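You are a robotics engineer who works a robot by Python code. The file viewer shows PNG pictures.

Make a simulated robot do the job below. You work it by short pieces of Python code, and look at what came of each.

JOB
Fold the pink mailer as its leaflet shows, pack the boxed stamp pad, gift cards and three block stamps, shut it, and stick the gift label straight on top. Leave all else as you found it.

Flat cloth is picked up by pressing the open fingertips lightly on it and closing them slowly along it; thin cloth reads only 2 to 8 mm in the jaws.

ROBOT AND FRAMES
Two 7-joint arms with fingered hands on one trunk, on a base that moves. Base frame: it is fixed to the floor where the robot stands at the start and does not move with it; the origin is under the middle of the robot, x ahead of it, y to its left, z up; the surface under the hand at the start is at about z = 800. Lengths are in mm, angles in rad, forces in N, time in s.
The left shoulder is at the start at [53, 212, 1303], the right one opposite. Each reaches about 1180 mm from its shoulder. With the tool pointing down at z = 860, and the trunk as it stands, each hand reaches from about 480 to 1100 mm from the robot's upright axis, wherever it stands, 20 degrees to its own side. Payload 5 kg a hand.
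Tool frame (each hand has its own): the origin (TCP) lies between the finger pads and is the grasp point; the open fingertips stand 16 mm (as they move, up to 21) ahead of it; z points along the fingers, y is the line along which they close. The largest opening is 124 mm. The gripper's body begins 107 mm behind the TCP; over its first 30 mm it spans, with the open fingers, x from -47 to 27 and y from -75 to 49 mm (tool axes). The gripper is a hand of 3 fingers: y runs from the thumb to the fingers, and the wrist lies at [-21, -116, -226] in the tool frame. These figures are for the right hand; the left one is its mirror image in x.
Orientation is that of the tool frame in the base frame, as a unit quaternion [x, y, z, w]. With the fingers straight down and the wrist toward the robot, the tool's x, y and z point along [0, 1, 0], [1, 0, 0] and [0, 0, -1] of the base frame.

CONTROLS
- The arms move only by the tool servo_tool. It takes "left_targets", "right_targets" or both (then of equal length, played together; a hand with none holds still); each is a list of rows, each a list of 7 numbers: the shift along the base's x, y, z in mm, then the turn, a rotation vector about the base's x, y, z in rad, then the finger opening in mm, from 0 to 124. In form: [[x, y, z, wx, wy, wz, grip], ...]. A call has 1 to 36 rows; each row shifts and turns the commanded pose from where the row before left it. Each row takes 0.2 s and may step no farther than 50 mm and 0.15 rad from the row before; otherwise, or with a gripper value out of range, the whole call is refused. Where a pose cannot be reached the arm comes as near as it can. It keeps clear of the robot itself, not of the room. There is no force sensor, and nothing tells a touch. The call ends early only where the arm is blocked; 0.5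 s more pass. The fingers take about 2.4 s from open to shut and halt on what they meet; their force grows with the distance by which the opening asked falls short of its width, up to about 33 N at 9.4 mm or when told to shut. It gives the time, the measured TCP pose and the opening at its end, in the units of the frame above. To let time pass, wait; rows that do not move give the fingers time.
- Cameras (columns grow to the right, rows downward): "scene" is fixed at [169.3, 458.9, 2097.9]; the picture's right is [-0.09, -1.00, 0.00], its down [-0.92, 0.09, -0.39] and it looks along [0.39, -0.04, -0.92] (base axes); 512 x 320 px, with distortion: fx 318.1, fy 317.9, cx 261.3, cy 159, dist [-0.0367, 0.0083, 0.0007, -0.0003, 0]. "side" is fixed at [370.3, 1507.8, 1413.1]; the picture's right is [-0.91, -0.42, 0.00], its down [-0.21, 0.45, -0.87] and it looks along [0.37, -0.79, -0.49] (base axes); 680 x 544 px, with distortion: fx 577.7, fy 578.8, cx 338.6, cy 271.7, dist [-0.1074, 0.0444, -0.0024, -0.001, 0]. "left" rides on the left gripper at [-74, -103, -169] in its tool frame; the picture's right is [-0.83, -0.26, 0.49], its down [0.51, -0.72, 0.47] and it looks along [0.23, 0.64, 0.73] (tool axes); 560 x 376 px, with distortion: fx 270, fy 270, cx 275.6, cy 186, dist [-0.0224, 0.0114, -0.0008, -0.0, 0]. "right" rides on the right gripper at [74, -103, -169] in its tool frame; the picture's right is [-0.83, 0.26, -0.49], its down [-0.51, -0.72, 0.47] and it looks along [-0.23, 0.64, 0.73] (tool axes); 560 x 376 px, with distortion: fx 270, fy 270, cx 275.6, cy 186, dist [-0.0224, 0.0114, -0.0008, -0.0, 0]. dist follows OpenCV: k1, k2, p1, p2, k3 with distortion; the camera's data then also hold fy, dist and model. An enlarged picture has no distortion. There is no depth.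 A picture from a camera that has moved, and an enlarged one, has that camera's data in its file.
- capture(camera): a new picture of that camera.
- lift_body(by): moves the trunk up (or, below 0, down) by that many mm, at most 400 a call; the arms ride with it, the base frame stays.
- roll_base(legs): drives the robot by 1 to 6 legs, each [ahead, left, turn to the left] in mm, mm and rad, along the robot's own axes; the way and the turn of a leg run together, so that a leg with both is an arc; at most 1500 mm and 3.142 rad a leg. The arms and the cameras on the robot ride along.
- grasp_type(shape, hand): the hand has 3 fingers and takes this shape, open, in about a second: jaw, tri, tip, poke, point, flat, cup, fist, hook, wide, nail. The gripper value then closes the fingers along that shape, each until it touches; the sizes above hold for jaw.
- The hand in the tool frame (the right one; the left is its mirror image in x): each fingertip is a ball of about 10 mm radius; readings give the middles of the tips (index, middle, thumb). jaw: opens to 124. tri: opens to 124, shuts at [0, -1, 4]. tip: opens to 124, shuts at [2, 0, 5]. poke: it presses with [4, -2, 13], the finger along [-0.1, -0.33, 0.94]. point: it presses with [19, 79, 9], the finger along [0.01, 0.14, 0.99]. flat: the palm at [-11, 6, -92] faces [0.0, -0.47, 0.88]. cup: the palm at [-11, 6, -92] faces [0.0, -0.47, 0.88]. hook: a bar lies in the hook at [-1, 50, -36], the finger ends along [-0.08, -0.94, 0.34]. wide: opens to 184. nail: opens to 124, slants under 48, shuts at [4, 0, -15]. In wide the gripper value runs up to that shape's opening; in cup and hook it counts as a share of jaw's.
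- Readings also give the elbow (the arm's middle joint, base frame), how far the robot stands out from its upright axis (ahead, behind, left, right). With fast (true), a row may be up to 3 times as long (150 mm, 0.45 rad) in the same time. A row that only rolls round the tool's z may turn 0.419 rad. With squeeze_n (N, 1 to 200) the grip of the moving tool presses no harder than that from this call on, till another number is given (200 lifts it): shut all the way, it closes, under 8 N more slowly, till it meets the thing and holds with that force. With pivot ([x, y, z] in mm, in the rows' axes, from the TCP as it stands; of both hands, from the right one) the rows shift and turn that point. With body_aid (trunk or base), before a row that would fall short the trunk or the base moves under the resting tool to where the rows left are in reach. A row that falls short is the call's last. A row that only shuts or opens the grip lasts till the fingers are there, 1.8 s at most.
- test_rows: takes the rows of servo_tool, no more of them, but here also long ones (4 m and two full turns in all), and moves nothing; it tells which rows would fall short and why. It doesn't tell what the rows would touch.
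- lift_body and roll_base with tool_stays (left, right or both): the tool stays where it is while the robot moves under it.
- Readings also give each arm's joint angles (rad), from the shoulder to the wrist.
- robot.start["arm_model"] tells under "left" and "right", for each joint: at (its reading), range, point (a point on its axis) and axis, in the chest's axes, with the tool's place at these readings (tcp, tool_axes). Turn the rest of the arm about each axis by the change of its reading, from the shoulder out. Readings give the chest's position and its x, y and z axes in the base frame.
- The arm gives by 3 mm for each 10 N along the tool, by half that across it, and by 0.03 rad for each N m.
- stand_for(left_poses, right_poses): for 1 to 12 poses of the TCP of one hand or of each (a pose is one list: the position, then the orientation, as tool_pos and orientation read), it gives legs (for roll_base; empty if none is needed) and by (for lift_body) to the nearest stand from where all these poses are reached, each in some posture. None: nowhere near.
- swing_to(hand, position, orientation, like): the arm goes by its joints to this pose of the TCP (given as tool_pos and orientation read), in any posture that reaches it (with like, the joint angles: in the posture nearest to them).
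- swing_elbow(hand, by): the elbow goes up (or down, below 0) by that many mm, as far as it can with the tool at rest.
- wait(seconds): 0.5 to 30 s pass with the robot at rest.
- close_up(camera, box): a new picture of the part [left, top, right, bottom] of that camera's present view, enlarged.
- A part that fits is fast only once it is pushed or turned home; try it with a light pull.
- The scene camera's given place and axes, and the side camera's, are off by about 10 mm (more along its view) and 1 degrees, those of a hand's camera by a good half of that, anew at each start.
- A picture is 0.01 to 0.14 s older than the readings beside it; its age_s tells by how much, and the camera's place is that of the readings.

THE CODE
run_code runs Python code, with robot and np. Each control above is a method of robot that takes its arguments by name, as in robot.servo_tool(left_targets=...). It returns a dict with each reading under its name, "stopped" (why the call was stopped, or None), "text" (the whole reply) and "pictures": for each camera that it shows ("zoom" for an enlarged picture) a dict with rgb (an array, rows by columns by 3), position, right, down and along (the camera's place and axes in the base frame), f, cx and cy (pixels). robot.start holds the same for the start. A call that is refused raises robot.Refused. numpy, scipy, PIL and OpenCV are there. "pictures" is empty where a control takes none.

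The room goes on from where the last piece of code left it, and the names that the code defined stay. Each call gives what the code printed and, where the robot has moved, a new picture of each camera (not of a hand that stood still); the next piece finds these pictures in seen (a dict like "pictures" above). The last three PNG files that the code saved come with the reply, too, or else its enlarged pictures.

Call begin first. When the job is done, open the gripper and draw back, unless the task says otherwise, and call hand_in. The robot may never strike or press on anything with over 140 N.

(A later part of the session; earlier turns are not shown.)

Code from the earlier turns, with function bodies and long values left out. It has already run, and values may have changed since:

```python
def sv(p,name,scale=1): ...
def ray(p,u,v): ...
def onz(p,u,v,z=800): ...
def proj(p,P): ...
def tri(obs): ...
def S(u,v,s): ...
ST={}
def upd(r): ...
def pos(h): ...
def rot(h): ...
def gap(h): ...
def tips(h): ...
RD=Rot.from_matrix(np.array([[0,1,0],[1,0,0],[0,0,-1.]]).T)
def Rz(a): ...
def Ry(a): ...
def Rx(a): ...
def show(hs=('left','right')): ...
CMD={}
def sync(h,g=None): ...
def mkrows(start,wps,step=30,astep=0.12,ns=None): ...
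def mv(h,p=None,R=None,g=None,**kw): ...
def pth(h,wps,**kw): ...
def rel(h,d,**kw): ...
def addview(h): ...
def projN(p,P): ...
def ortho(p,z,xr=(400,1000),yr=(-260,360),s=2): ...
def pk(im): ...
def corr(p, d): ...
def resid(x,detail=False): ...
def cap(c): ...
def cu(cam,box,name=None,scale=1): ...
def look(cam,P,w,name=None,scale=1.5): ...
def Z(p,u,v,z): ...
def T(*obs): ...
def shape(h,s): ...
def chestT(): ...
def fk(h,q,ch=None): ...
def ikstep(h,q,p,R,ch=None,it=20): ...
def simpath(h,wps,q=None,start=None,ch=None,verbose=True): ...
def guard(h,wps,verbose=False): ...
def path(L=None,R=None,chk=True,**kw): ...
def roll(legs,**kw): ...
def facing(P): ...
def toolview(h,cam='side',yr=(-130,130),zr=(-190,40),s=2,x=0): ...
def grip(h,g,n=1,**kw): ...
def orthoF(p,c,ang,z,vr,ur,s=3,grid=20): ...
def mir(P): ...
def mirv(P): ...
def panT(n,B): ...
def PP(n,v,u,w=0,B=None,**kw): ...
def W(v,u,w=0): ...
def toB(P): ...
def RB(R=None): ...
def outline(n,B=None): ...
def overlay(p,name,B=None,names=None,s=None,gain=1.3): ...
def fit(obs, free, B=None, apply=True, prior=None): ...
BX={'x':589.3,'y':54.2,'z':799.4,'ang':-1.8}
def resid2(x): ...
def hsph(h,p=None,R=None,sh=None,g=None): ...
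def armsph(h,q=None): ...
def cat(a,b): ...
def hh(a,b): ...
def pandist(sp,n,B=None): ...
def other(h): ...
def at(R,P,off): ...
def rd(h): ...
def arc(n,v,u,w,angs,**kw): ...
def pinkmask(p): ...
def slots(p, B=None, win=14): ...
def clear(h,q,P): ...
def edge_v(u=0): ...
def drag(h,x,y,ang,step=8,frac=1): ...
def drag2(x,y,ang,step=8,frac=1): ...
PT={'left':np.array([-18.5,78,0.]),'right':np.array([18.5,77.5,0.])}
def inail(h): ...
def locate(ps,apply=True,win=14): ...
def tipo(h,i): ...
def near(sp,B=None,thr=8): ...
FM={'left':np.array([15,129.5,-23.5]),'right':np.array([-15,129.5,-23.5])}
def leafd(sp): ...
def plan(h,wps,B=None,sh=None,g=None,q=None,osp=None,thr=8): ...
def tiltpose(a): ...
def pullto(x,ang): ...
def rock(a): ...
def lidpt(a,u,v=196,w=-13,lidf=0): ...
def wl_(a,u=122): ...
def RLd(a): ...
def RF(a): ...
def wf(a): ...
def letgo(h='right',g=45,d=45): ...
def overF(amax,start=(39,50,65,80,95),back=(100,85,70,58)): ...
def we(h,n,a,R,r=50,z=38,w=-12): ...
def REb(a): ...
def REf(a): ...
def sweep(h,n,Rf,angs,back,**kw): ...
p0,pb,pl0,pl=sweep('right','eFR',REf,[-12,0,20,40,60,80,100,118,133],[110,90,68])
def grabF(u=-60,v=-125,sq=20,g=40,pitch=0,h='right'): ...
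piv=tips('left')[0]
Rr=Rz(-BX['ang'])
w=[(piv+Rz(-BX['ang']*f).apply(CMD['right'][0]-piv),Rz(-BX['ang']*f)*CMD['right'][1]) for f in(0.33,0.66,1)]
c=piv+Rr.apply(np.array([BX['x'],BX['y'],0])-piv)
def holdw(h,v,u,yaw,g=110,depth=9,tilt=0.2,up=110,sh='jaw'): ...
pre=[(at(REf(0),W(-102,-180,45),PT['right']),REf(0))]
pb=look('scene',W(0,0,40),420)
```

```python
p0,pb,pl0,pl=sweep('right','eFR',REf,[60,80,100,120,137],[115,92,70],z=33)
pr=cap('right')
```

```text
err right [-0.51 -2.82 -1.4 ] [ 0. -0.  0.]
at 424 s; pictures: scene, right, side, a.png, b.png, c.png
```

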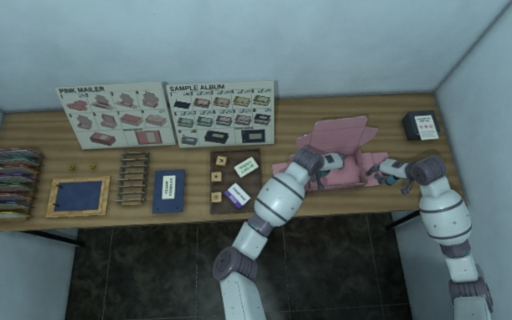

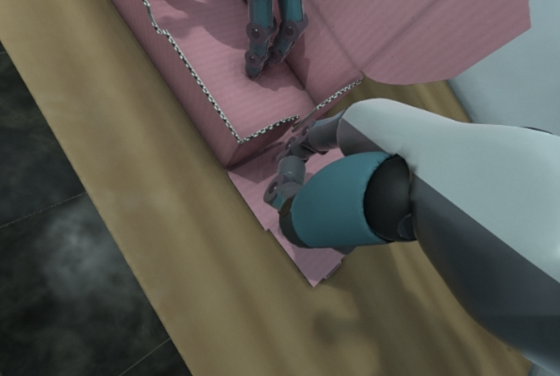

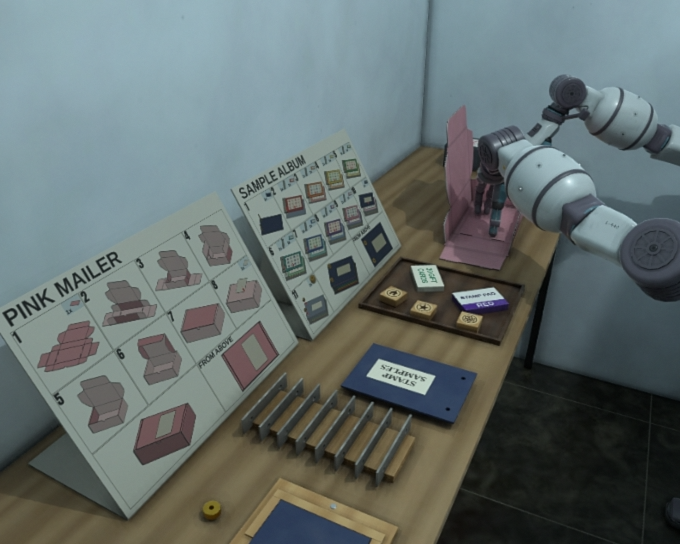

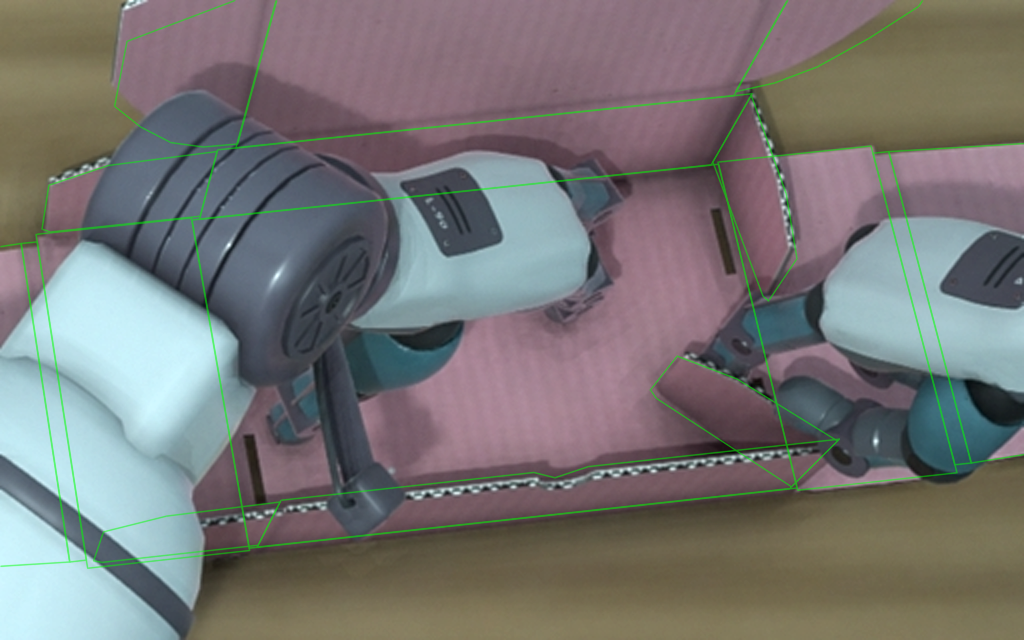

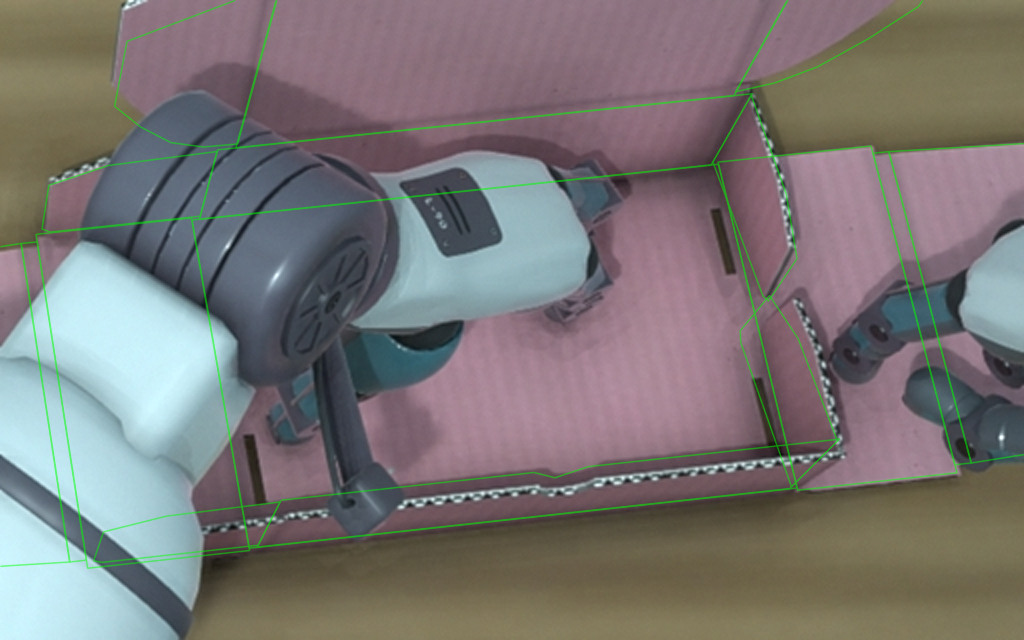

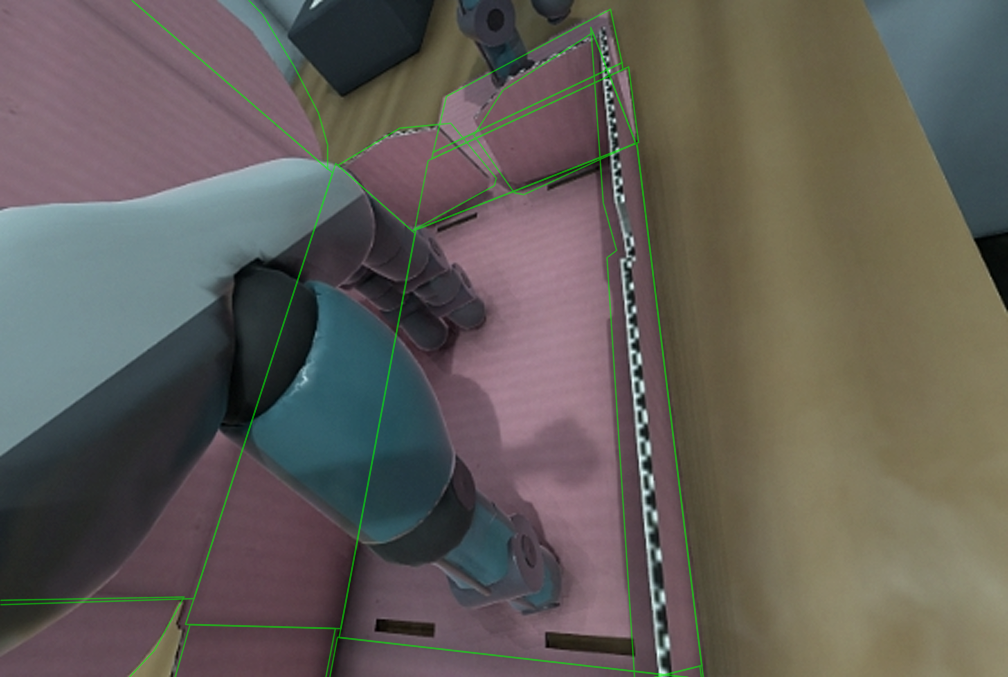

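```python
BX.update(eFR=90)
fit([(pb,793,246,'eBR',124,-182),(pb,770,292,'eBR',81,-182),(pb,751,96,'B',141,-112.7),(pb,797,300,'eFR',-124,-182),(pb,840,452,'F',-142,-112.7),(pb,716,210,'base',54.5,-109),(pb,730,273,'base',24,-109),(pb,249,436,'base',-24,109),(pb,260,503,'base',-54.5,109),(pb,48,183,'eBL',124,182),(pb,122,8,'fL',258.5,163),(pl,623,262,'F',-142,11),(pl,600,33,'F',-142,-112.7)],['x','y','ang','F','B','eFR','eBR'])
pa=look('scene',W(60,-60,100),400); robot.wait(seconds=30); pb=look('scene',W(60,-60,100),400)
d=np.abs(pa['rgb'].astype(int)-pb['rgb']).sum(2); print(d.mean(),(d>90).sum())
sv(pa,'a.png',2); sv(pb,'b.png',2)
```

```text
{'x': 597.7, 'y': 109.3, 'ang': 1.4, 'F': 88.0, 'B': 82.0, 'eFR': 87.2, 'eBR': 85.7} res [ 1.1  1.2 -0.4  2.9 -0.6 -4.1 -0.  -0.8  0.1 -1.5 -1.3  0.4 -0.6  1.5 -1.7 -0.4 -1.2  0.5 -0.2 -1.7 -0.4  0.8 -1.2 -2.1 -0.2 -5.2]
3.18438720703125 11
at 454 s; pictures: scene, side, a.png, b.png
```

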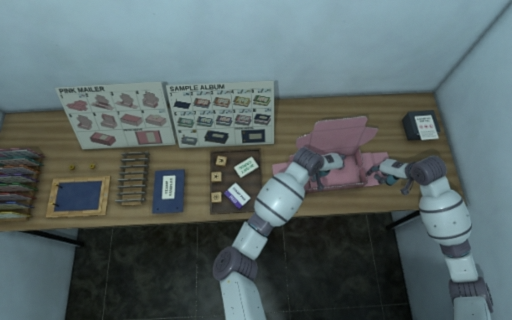

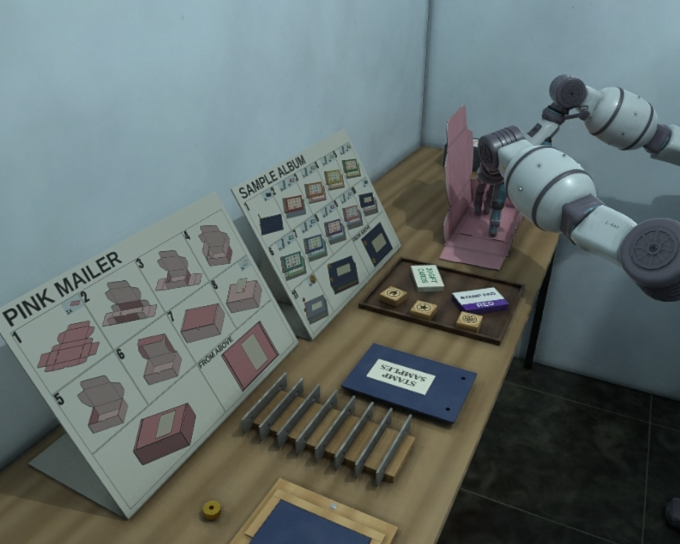

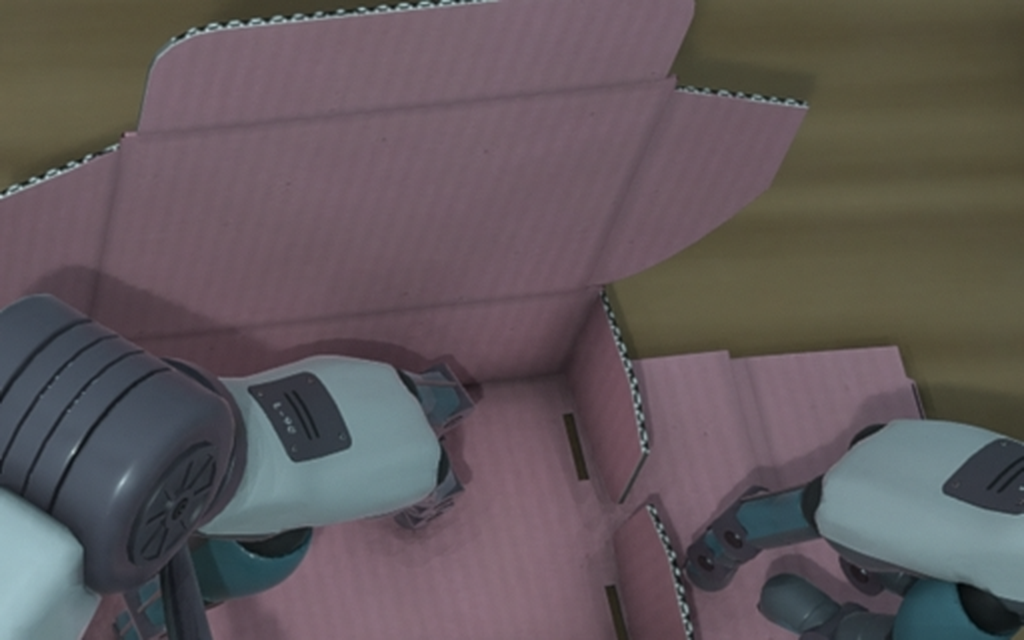

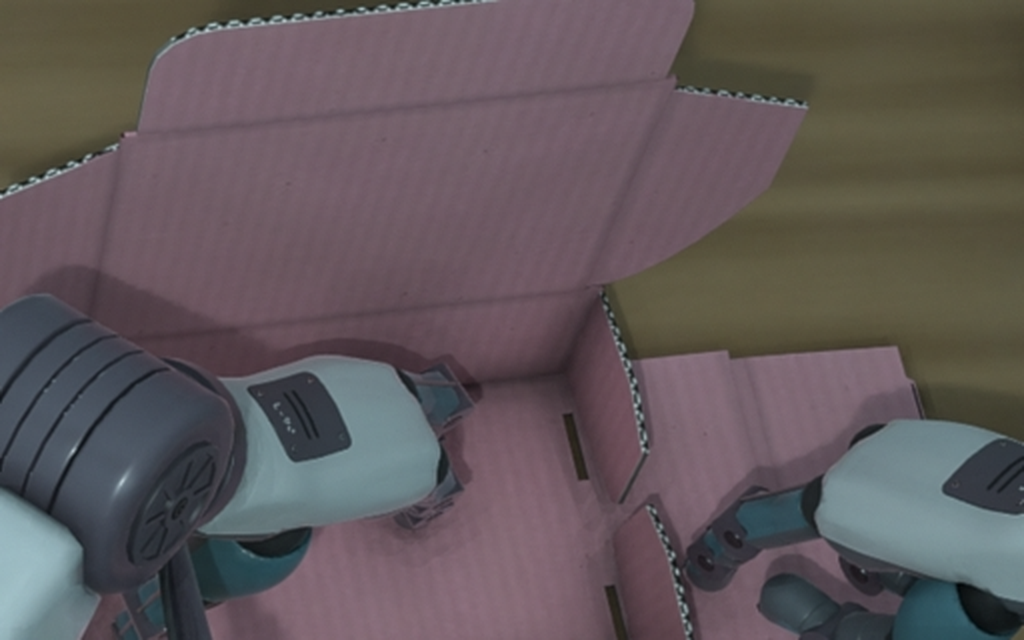

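```python
BX.update(B=83,F=87)
mv('right',CMD['right'][0]+[-10,-25,80])
rel('left',[0,0,110]); mv('left',W(-40,300,150),RB(Rz(-50)*Ry(12)*RD)); sync('left'); shape('left','point')
holdw('right',0,-28,66)
pb=look('scene',W(0,0,40),420); locate([pb,cap('right')])
angs=[-12,0,20,40,60,80,100,120,138]
def LEb(a): return RB(Rz(-np.interp(a,[0,130],[65,45]))*Ry(12)*RD)
def LEf(a): return RB(Rz(-np.interp(a,[0,130],[20,35]))*Ry(15)*RD)
pre=[(at(LEb(0),W(30,225,60),PT['left']),LEb(0)),(at(LEb(0),W(105,215,45),PT['left']),LEb(0))]
q=plan('left',pre+[we('left','eBL',a,LEb(a),z=34) for a in angs],B=[BX]*2+[dict(BX,eBL=max(a,0)) for a in angs])
```

```text
err right [-1.01 -2.12 -1.3 ] [ 0. -0.  0.]
left point 0.1 [[-19.0, 79.5, -1.1], [13.9, -10.5, -61.6], [-23.5, 40.2, -34.9]]
right jaw 113.5 [[9.2, 71.0, 4.6], [-15.2, 62.4, 5.5], [0.5, -67.3, 3.9]]
0 [598.  81. 826.] q [ 1.5  1.  -1.4 -0.8]     {'base': (9.7, 'mid2'), 'table': (11.7, 'mid2')}
1 [598.  81. 810.] q [ 1.5  1.  -1.4 -0.8]     {'base': (-6.8, 'mid2'), 'table': (-4.8, 'mid2')}
  err right [-0.99 -0.68  3.7 ] [ 0. -0. -0.]
  err right [ 0.01 -0.98  5.9 ] [ 0.01 -0.01  0.  ]
[598.4  81.3 809.5] [598.4  80.3 815.4] [0.013, -0.013, 0.002] [[8.8, 63.5, 5.3], [-14.6, 65.2, 4.0], [-0.4, -66.0, 3.9]] 108.3
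box [597.54 108.26   1.59] n 5 res [-0.7 -0.  -1.   0.2  0.8 -0.2  0.8 -0.   0.1  0. ]
0 [604. 411. 878.] q [ 1.5  1.1 -1.5 -0.5]     {}
1 [679. 403. 863.] q [ 1.2  1.1 -1.4 -0.7]     {}
2 [676. 347. 849.] q [ 1.2  1.1 -1.4 -0.6]     {'eBL': (3.0, 'index1')}
3 [665. 350. 851.] q [ 1.3  1.1 -1.4 -0.6]     {'eBL': (-6.3, 'index1')}
4 [644. 349. 853.] q [ 1.4  1.  -1.4 -0.5]     {'eBL': (-4.5, 'index1')}
5 [623. 343. 855.] q [ 1.4  1.  -1.4 -0.4]     {'eBL': (-2.3, 'index1')}
6 [605. 330. 857.] q [ 1.5  1.  -1.4 -0.3]     {'eBL': (0.2, 'index1')}
7 [592. 313. 858.] q [ 1.6  0.9 -1.4 -0.2]     {'eBL': (1.2, 'index2')}
8 [584. 294. 858.] q [ 1.6  0.9 -1.4 -0.1]     {'eBL': (1.3, 'index2')}
9 [583. 274. 858.] q [ 1.6  0.8 -1.4 -0. ]    hh (47, 'index2', 'mid1') {'eBL': (1.3, 'index2')}
10 [589. 259. 857.] q [ 1.6  0.8 -1.4  0. ]    hh (31, 'index2', 'mid1') {'eBL': (1.3, 'index2')}
at 467 s; pictures: scene, right, left, side, 543_zoom.png
```

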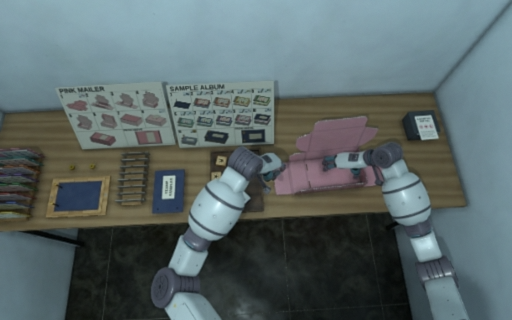

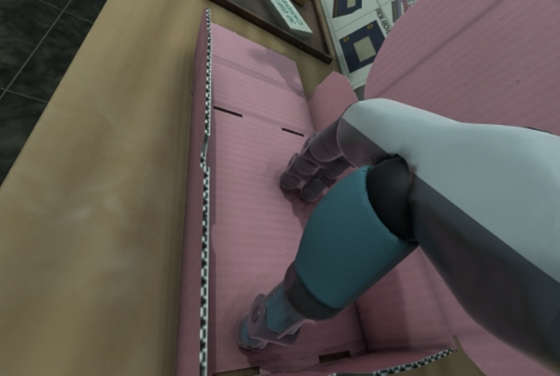

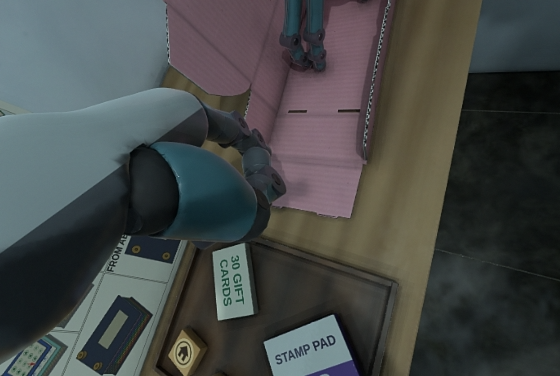

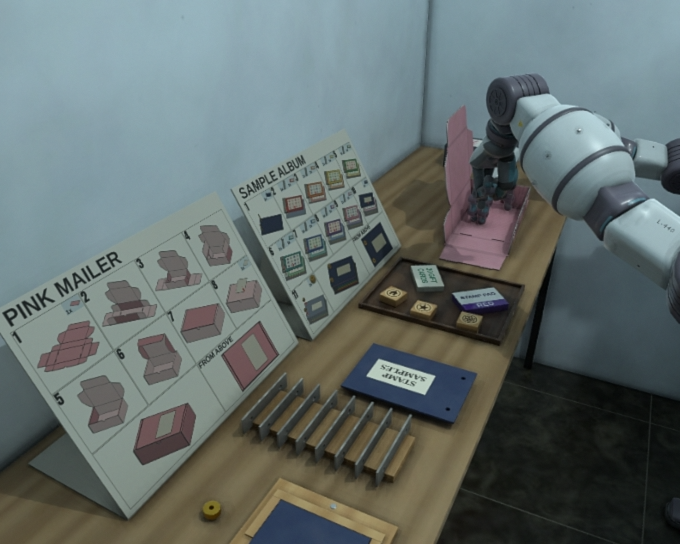

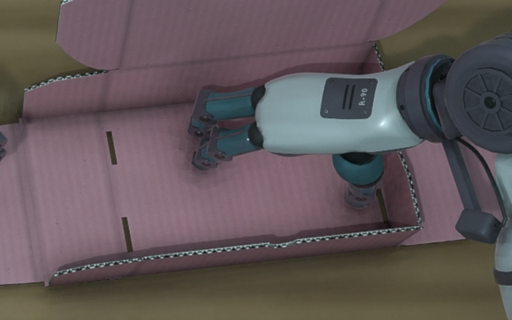

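```python
pth('left',pre)
pth('left',[we('left','eBL',a,LEb(a),z=34) for a in(-12,0,20,40,60,80,100,120,138,115,92,70)],step=8,astep=0.06); BX['eBL']=88
pb=look('scene',W(0,0,40),420); locate([pb,cap('right')])
pre=[(at(LEf(0),W(0,205,60),PT['left']),LEb(75)),(at(LEf(0),W(-60,215,60),PT['left']),LEf(0)),(at(LEf(0),W(-102,200,42),PT['left']),LEf(0))]
pre[0]=(at(LEb(75),W(20,200,50),PT['left']),LEb(75))
plan('left',pre+[we('left','eFL',a,LEf(a),z=33) for a in(0,60,138)],B=[BX]*3+[dict(BX,eFL=a) for a in(0,60,138)]); pth('left',pre)
p0,pb,pl0,pl=sweep('left','eFL',LEf,[-12,0,20,40,60,80,100,120,138],[115,92,68],z=33)
```

```text
box [599.04 108.13   1.81] n 5 res [-0.1 -0.2 -0.3 -0.2  0.7 -0.7  0.5  1.1 -2.3 10.7]
0 [580. 380. 868.] q [ 1.6  1.  -1.4 -0.2]     {}
1 [466. 362. 882.] q [ 2.   0.7 -1.6  0.5]     {}
2 [425. 346. 864.] q [ 2.1  0.6 -1.7  0.6]     {}
3 [440. 309. 855.] q [ 2.   0.6 -1.7  0.6]     {'eFL': (1.7, 'index2')}
4 [496. 304. 857.] q [ 1.9  0.7 -1.6  0.4]     {'eFL': (1.5, 'index2')}
5 [510. 247. 857.] q [ 1.8  0.7 -1.6  0.3]    hh (52, 'index2', 'index1') {'F': (7.4, 'thumb2'), 'eFL': (-1.9, 'index1')}
  err left [-2.27  0.6   2.21] [ 0. -0.  0.]
  err left [-3.28 -0.53  0.74] [-0.   -0.    0.01]
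  err left [-2.35 -0.93  0.27] [-0. -0. -0.]
at 490 s; pictures: scene, left, side, a.png, b.png, c.png
```

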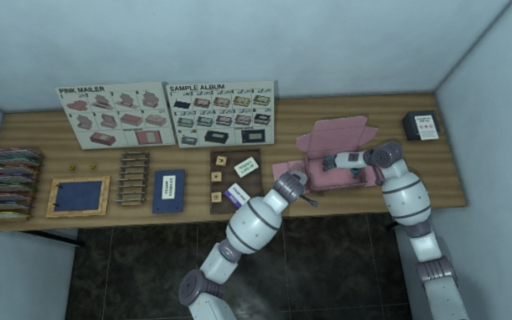

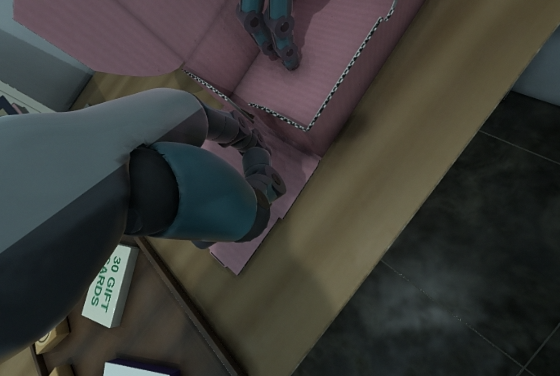

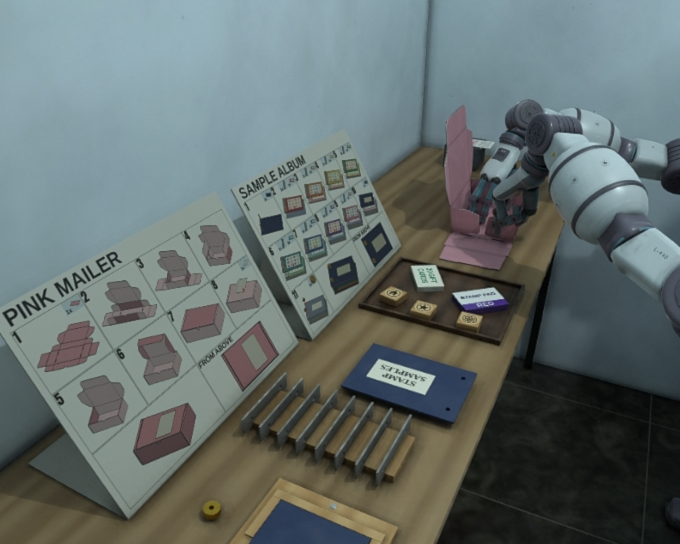

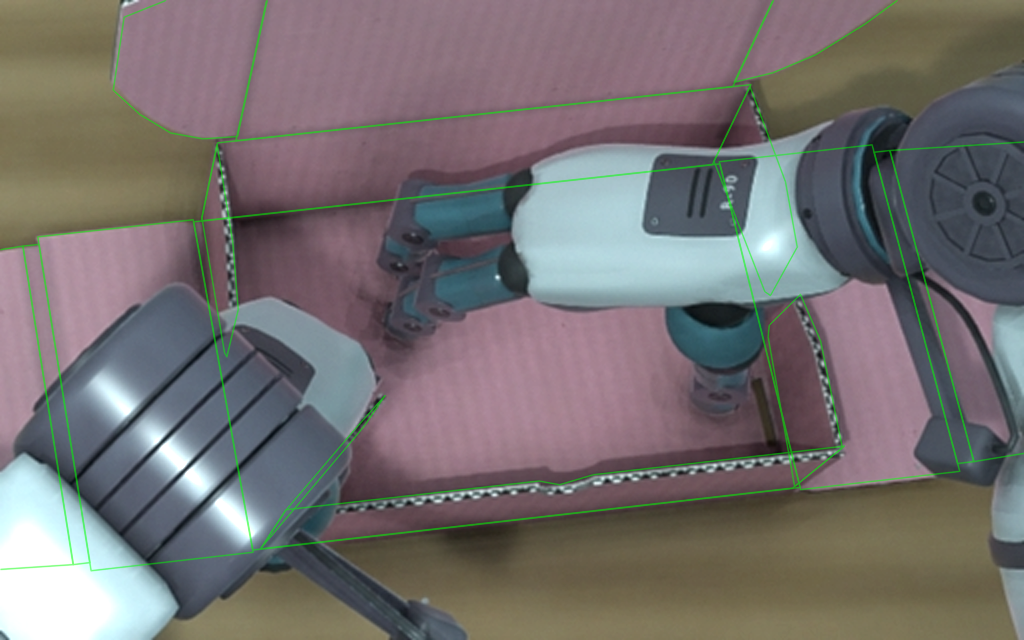

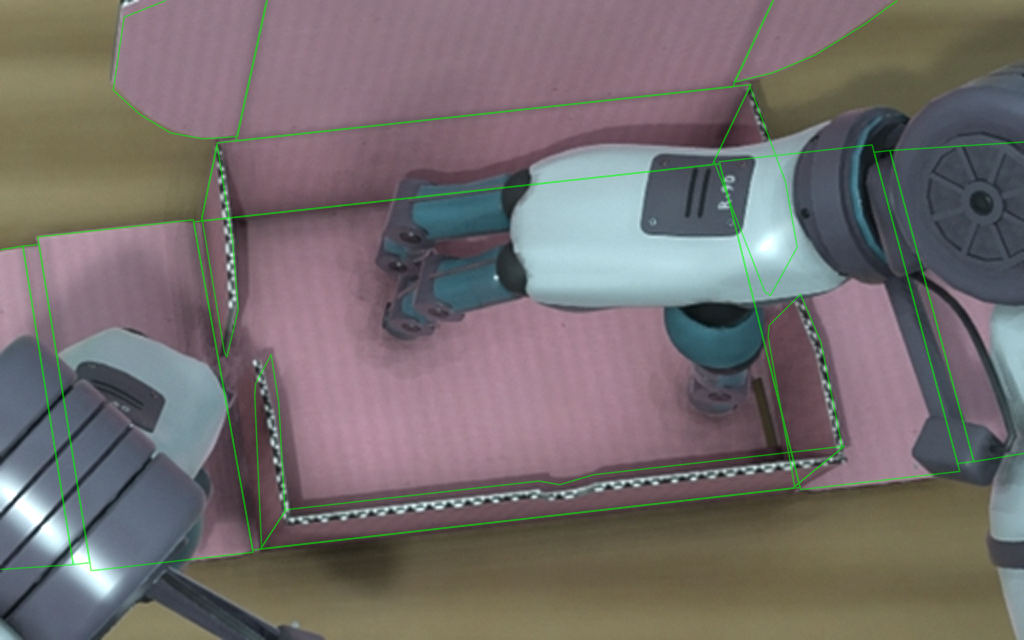

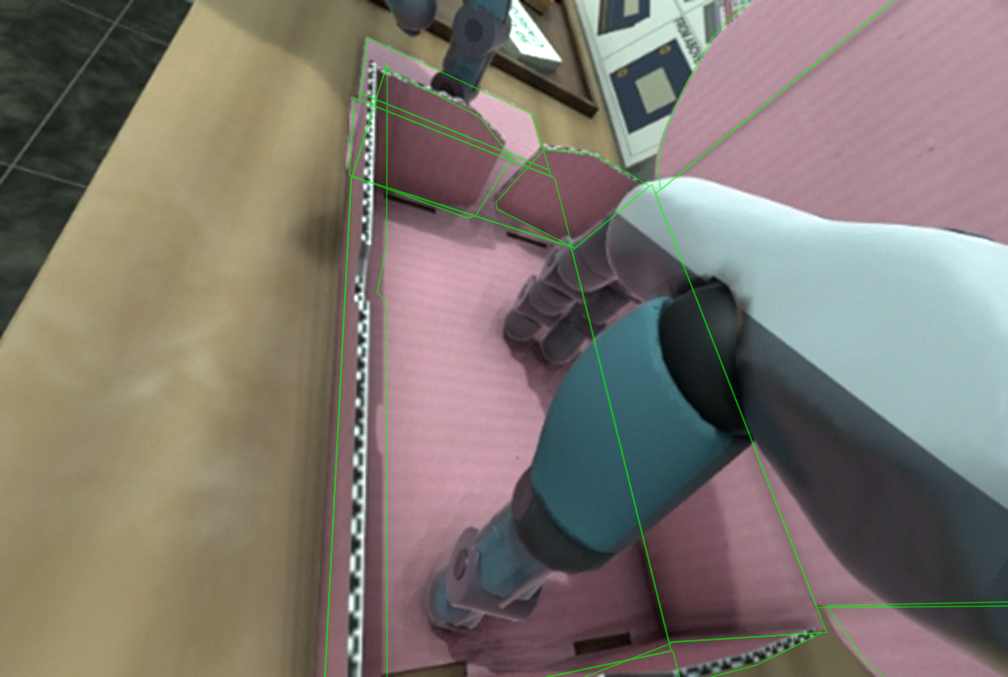

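```python
BX.update(F=83,B=83,eFL=92,eBL=88,eFR=87,eBR=86)
mv('left',CMD['left'][0]+[-20,70,80]); sync('left')
rel('right',[0,0,110]); mv('right',W(-80,-45,135),RB(RD)); sync('right'); grip('right',40)
grabF(u=-40)
drag('right',458,118,-1.8,step=10)
pb=look('scene',W(0,0,40),520); locate([pb,cap('right')],win=20); overlay(pb,'b.png',s=2); print(edge_v(-100),edge_v(200))
```

```text
err left [-1.95 -0.23  3.37] [-0. -0.  0.]
  err right [-2.19 -2.48  2.4 ] [0. 0. 0.]
  err right [-0.7  -1.52  2.9 ] [ 0.   -0.    0.01]
0 [519.  66. 911.] q [ 2.1  0.3 -1.6  0.4]     {}
1 [519.  66. 856.] q [ 2.   0.2 -1.5  0.4]     {}
  err right [-0.73  0.02 -3.1 ] [ 0.01  0.   -0.01]
1.0 [[9.2, 6.3, 3.8], [-14.5, 5.9, 4.4], [1.3, -12.2, 2.7]]
slots []
-33.799394429320955 -33.9272111413581
at 504 s; pictures: scene, right, left, side, b.png
```

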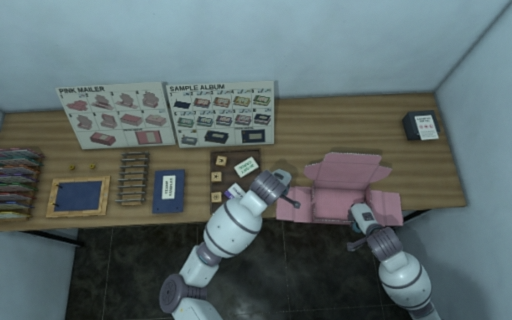

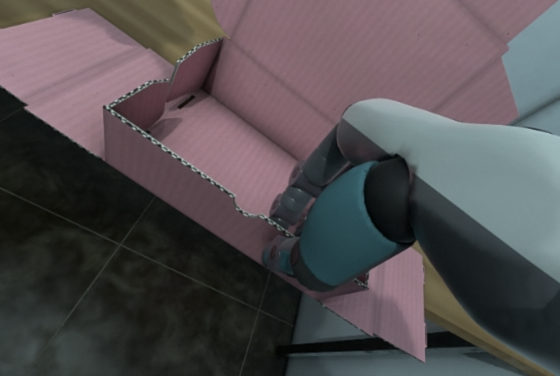

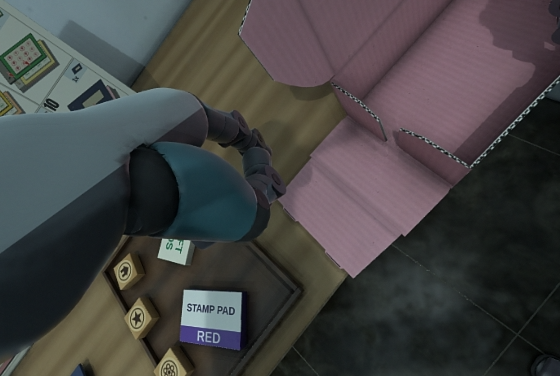

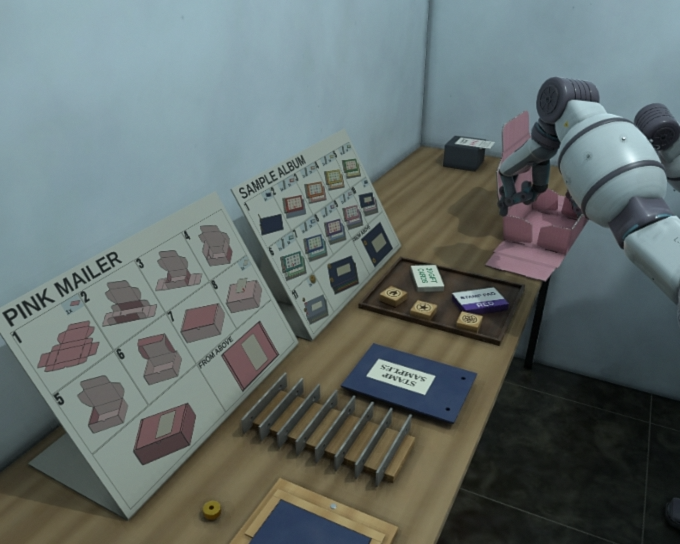

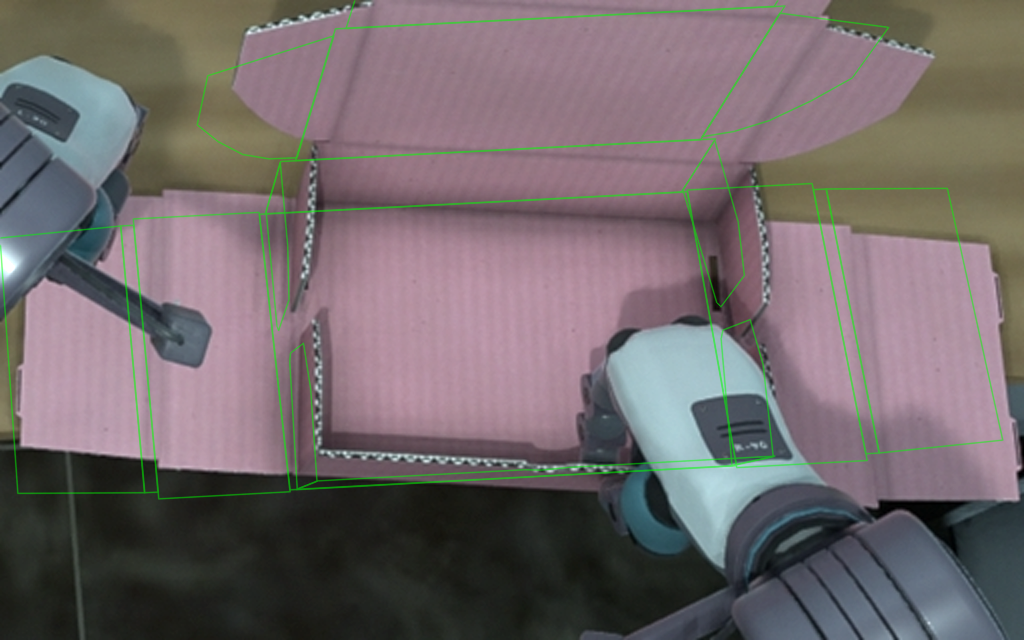

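```python
fit([(pb,164,190,'oL',75,184),(pb,158,469,'oL',-75,184),(pb,21,446,'iL',-68.3,256.3),(pb,988,245,'iR',68.3,-256.3),(pb,1018,500,'iR',-68.3,-256.3),(pb,850,226,'oR',75,-184),(pb,714,256,'base',54.5,-109)],['x','y','ang'])
drag('right',468,105,4,step=8)
pb=look('scene',W(0,0,40),560); overlay(pb,'b.png',s=2); print(edge_v(-100),edge_v(200))
```

```text
{'x': 453.1, 'y': 108.8, 'ang': -8.0} res [ 0.3  0.1  1.  -0.7 -0.1  0.6 -0.  -0.1 -0.7  0.7  0.4 -0.2 -0.8 -0.4]
  err right [ 1.1   0.24 -2.5 ] [-0.  0. -0.]
-54.31309593021797 -24.108808139564076
at 506 s; pictures: scene, right, side, b.png
```

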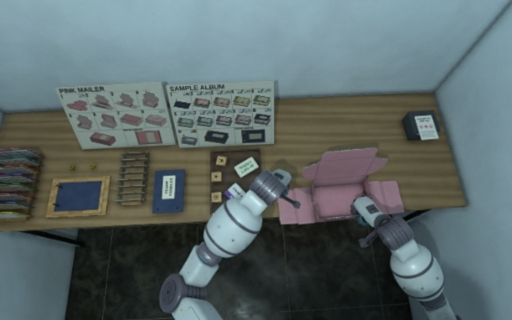

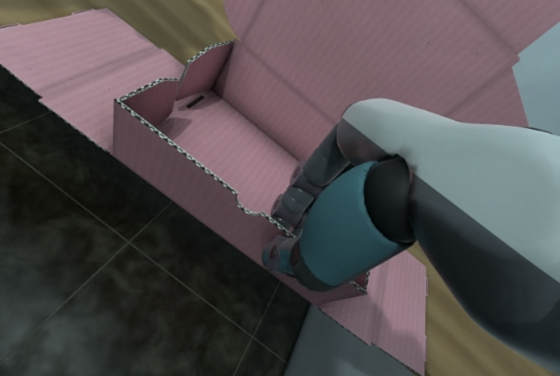

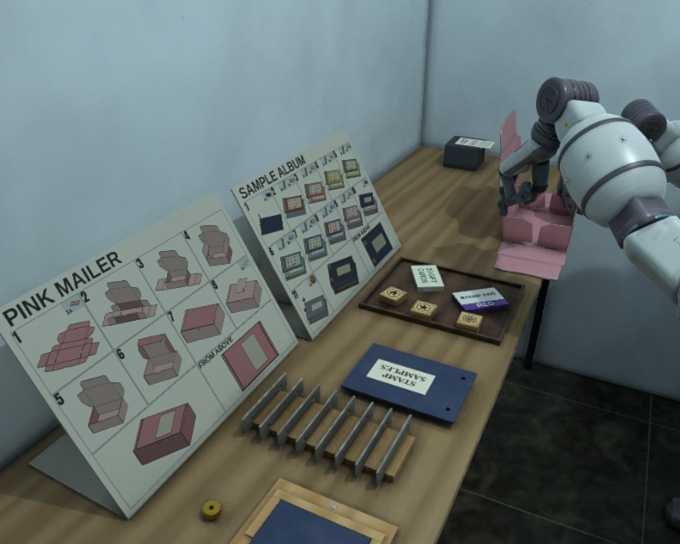

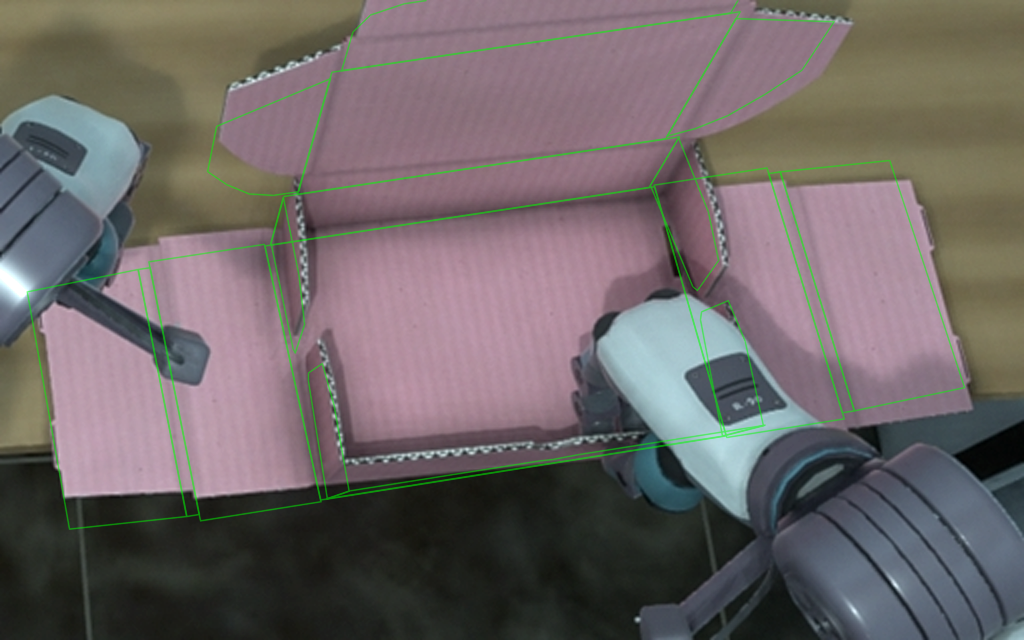

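```python
fit([(pb,160,238,'oL',75,184),(pb,194,497,'oL',-75,184),(pb,64,496,'iL',-68.3,256.3),(pb,910,181,'iR',68.3,-256.3),(pb,972,408,'iR',-68.3,-256.3),(pb,772,181,'oR',75,-184)],['x','y','ang'])
drag('right',BX['x']-2,BX['y'],BX['ang']+3,step=8)
letgo(g=40,d=70)
holdw('right',8,-48,50,g=50,depth=8)
mv('left',W(-90,330,120),RB(Rz(-60)*Ry(-15)*RD)); sync('left'); shape('left','flat')
pb=look('scene',W(0,0,40),560); overlay(pb,'b.png',s=2); print(edge_v(-100),edge_v(200))
```

```text
{'x': 470.4, 'y': 102.1, 'ang': 0.7} res [-1.6  0.2 -0.3  0.1 -0.8  1.  -2.  -1.3 -1.9  0.8  6.5 -0.9]
0 [479.  55. 826.] q [ 1.9  0.9 -1.4 -0.4]     {'base': (9.7, 'mid2'), 'B': (7.0, 'mid0'), 'lid': (7.4, 'mid0'), 'table': (11.7, 'mid2')}
1 [479.  55. 810.] q [ 1.9  0.9 -1.3 -0.5]     {'base': (-5.8, 'mid2'), 'B': (5.1, 'mid0'), 'lid': (10.9, 'mid0'), 'table': (-3.8, 'mid2')}
  err right [ 2.11  0.16 -1.5 ] [ 0.  0. -0.]
  err right [ 1.41 -0.84  7.2 ] [ 0.01 -0.   -0.  ]
[479.5  54.7 810.5] [480.9  53.9 817.7] [0.007, -0.001, -0.005] [[9.3, 33.6, 5.2], [-16.0, 33.8, 5.4], [0.3, -35.8, 4.4]] 48.3
  err left [-0.66  0.28 -2.8 ] [-0. -0.  0.]
left flat 0.1 [[-16.7, 117.7, -29.2], [15.6, 126.9, -19.2], [-51.0, 69.0, -57.4]]
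-54.254601257141985 -25.82321027867647
at 518 s; pictures: scene, right, left, side, b.png
```

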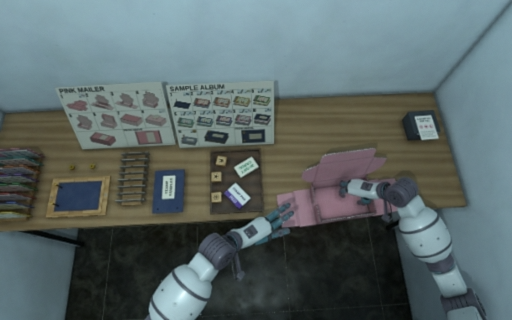

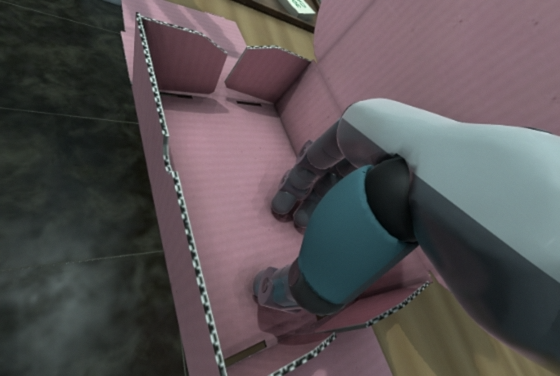

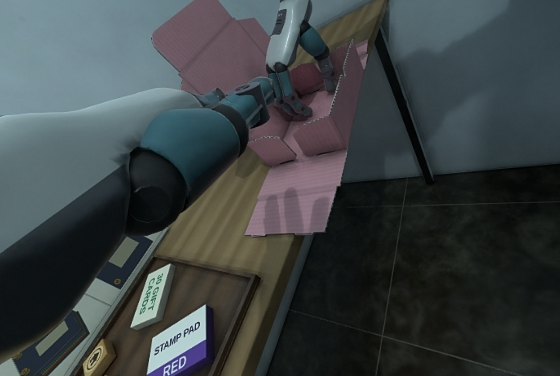

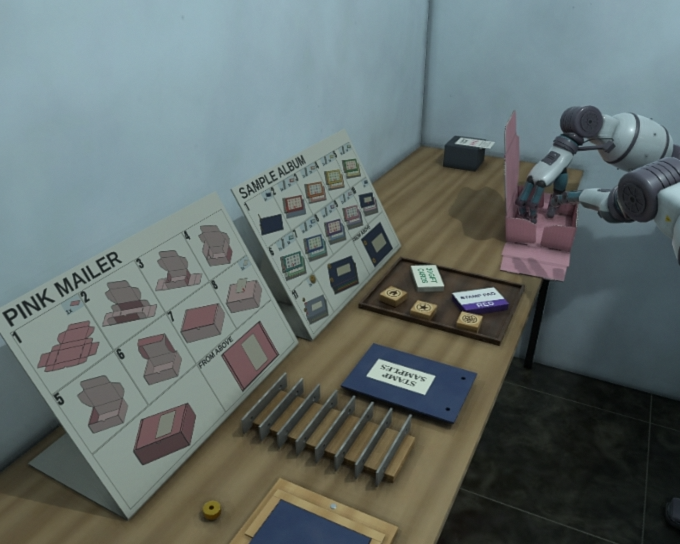

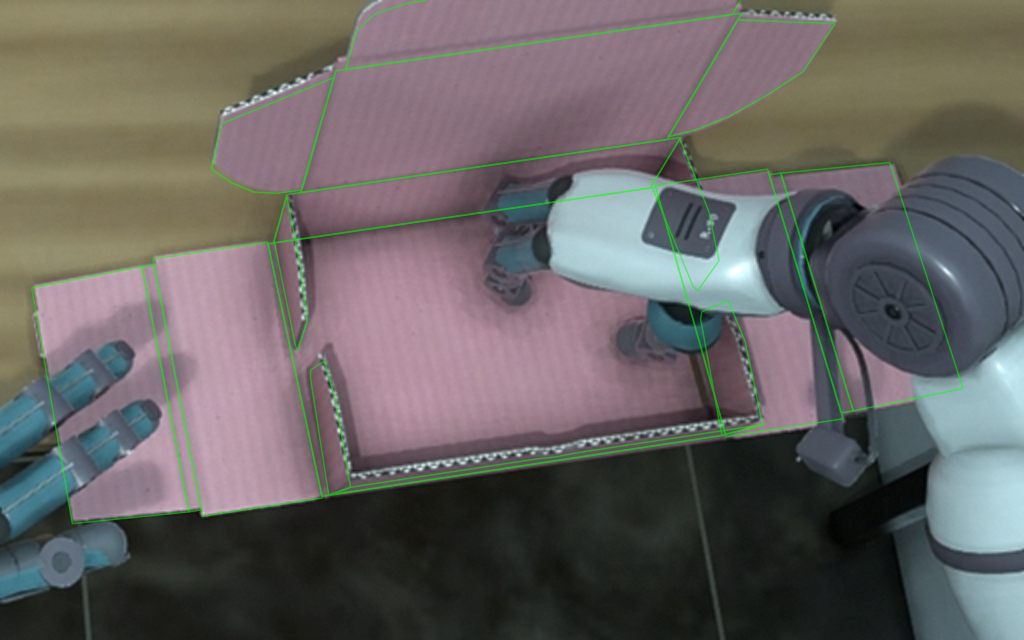

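```python
BX.update(F=87,eFL=94)
FM['left']=np.array([15,128.5,-22])
def RS(a,s=1): return RB(Rz(-s*np.interp(a,[0,60],[62,80]))*Ry(np.interp(a,[0,30,90,180],[-40,-35,-20,-5]))*RD)
def ws(h,a,ul=232,w=-13):
    s=1 if h=='left' else -1; k='L' if s>0 else 'R'
    o=min(a,90); ph=max(a-90,0); v=np.interp(a,[0,20,60],[-47,-47,5])
    return (at(RS(a,s),PP('i'+k,v,s*ul,w,**{'o'+k:o,'r'+k:ph/2,'i'+k:ph/2}),FM[h]),RS(a,s))
def Bs(h,a):
    k='L' if h=='left' else 'R'; return dict(BX,**{'o'+k:min(a,90),'r'+k:max(a-90,0)/2,'i'+k:max(a-90,0)/2})
pre=[(at(RS(0),W(-110,290,60),FM['left']),RS(0)),(at(RS(0),W(-110,290,-20),FM['left']),RS(0)),(at(RS(0),W(-47,232,-20),FM['left']),RS(0))]
angs=[0,10,20,35,50,65,80,90]
q=plan('left',pre+[ws('left',a) for a in angs+[120,150,180]],B=[BX]*3+[Bs('left',a) for a in angs+[120,150,180]])
```

```text
0 [283. 448. 763.] q [ 2.   2.1 -0.7 -1.6]     {}
1 [283. 448. 683.] q [ 1.8  2.1 -0.8 -1.8]     {}
2 [350. 395. 683.] q [ 1.7  2.  -0.7 -1.7]     {'iL': (5.0, 'mid1')}
3 [350. 395. 690.] q [ 1.8  2.  -0.7 -1.6]     {'iL': (-2.0, 'mid1')}
4 [352. 400. 712.] q [ 1.8  2.  -0.7 -1.6]     {'iL': (0.5, 'mid2')}
5 [354. 403. 735.] q [ 1.8  2.  -0.7 -1.5]     {'iL': (0.5, 'mid2')}
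6 [379. 401. 768.] q [ 1.8  1.9 -0.8 -1.4]     {'iL': (0.7, 'mid2')}
7 [405. 394. 799.] q [ 1.8  1.8 -0.8 -1.2]     {'iL': (0.8, 'mid2')}
8 [423. 378. 825.] q [ 1.8  1.8 -0.9 -1.1]     {'iL': (1.0, 'mid2')}
9 [423. 355. 844.] q [ 1.9  1.6 -0.9 -0.9]     {'iL': (1.2, 'mid2')}
10 [424. 338. 853.] q [ 1.9  1.6 -0.9 -0.8]     {'iL': (1.4, 'mid2')}
11 [424. 319. 864.] q [ 2.   1.4 -1.  -0.7]     {'iL': (1.9, 'mid2')}
12 [425. 301. 864.] q [ 2.   1.3 -1.1 -0.6]     {'iL': (2.3, 'mid2')}
13 [425. 291. 855.] q [ 2.   1.2 -1.1 -0.5]     {'iL': (2.5, 'mid2')}
at 518 s; pictures: none, as the robot has not moved
```

```python
pth('left',pre[:2]); print(pos('left')-CMD['left'][0]); sync('left'); pth('left',pre[1:],step=12)
pth('left',[ws('left',a) for a in angs],step=8,astep=0.05); rd('right')
pb=look('scene',W(0,40,40),420); overlay(pb,'b.png',B=Bs('left',90),s=2); pr=cap('right'); overlay(pr,'a.png',B=Bs('left',90),s=1.8);
```

```text
[-1.14 -0.7   0.45]
  err left [ 2.88  1.56 -0.25] [-0.   -0.    0.01]
[479.5  54.7 810.5] [480.4  55.2 818.5] [0.003, -0.0, -0.004] [[7.7, 32.7, 4.2], [-16.1, 34.0, 4.5], [-0.6, -32.1, 3.4]] 48.2
at 531 s; pictures: scene, left, side, b.png, a.png
```

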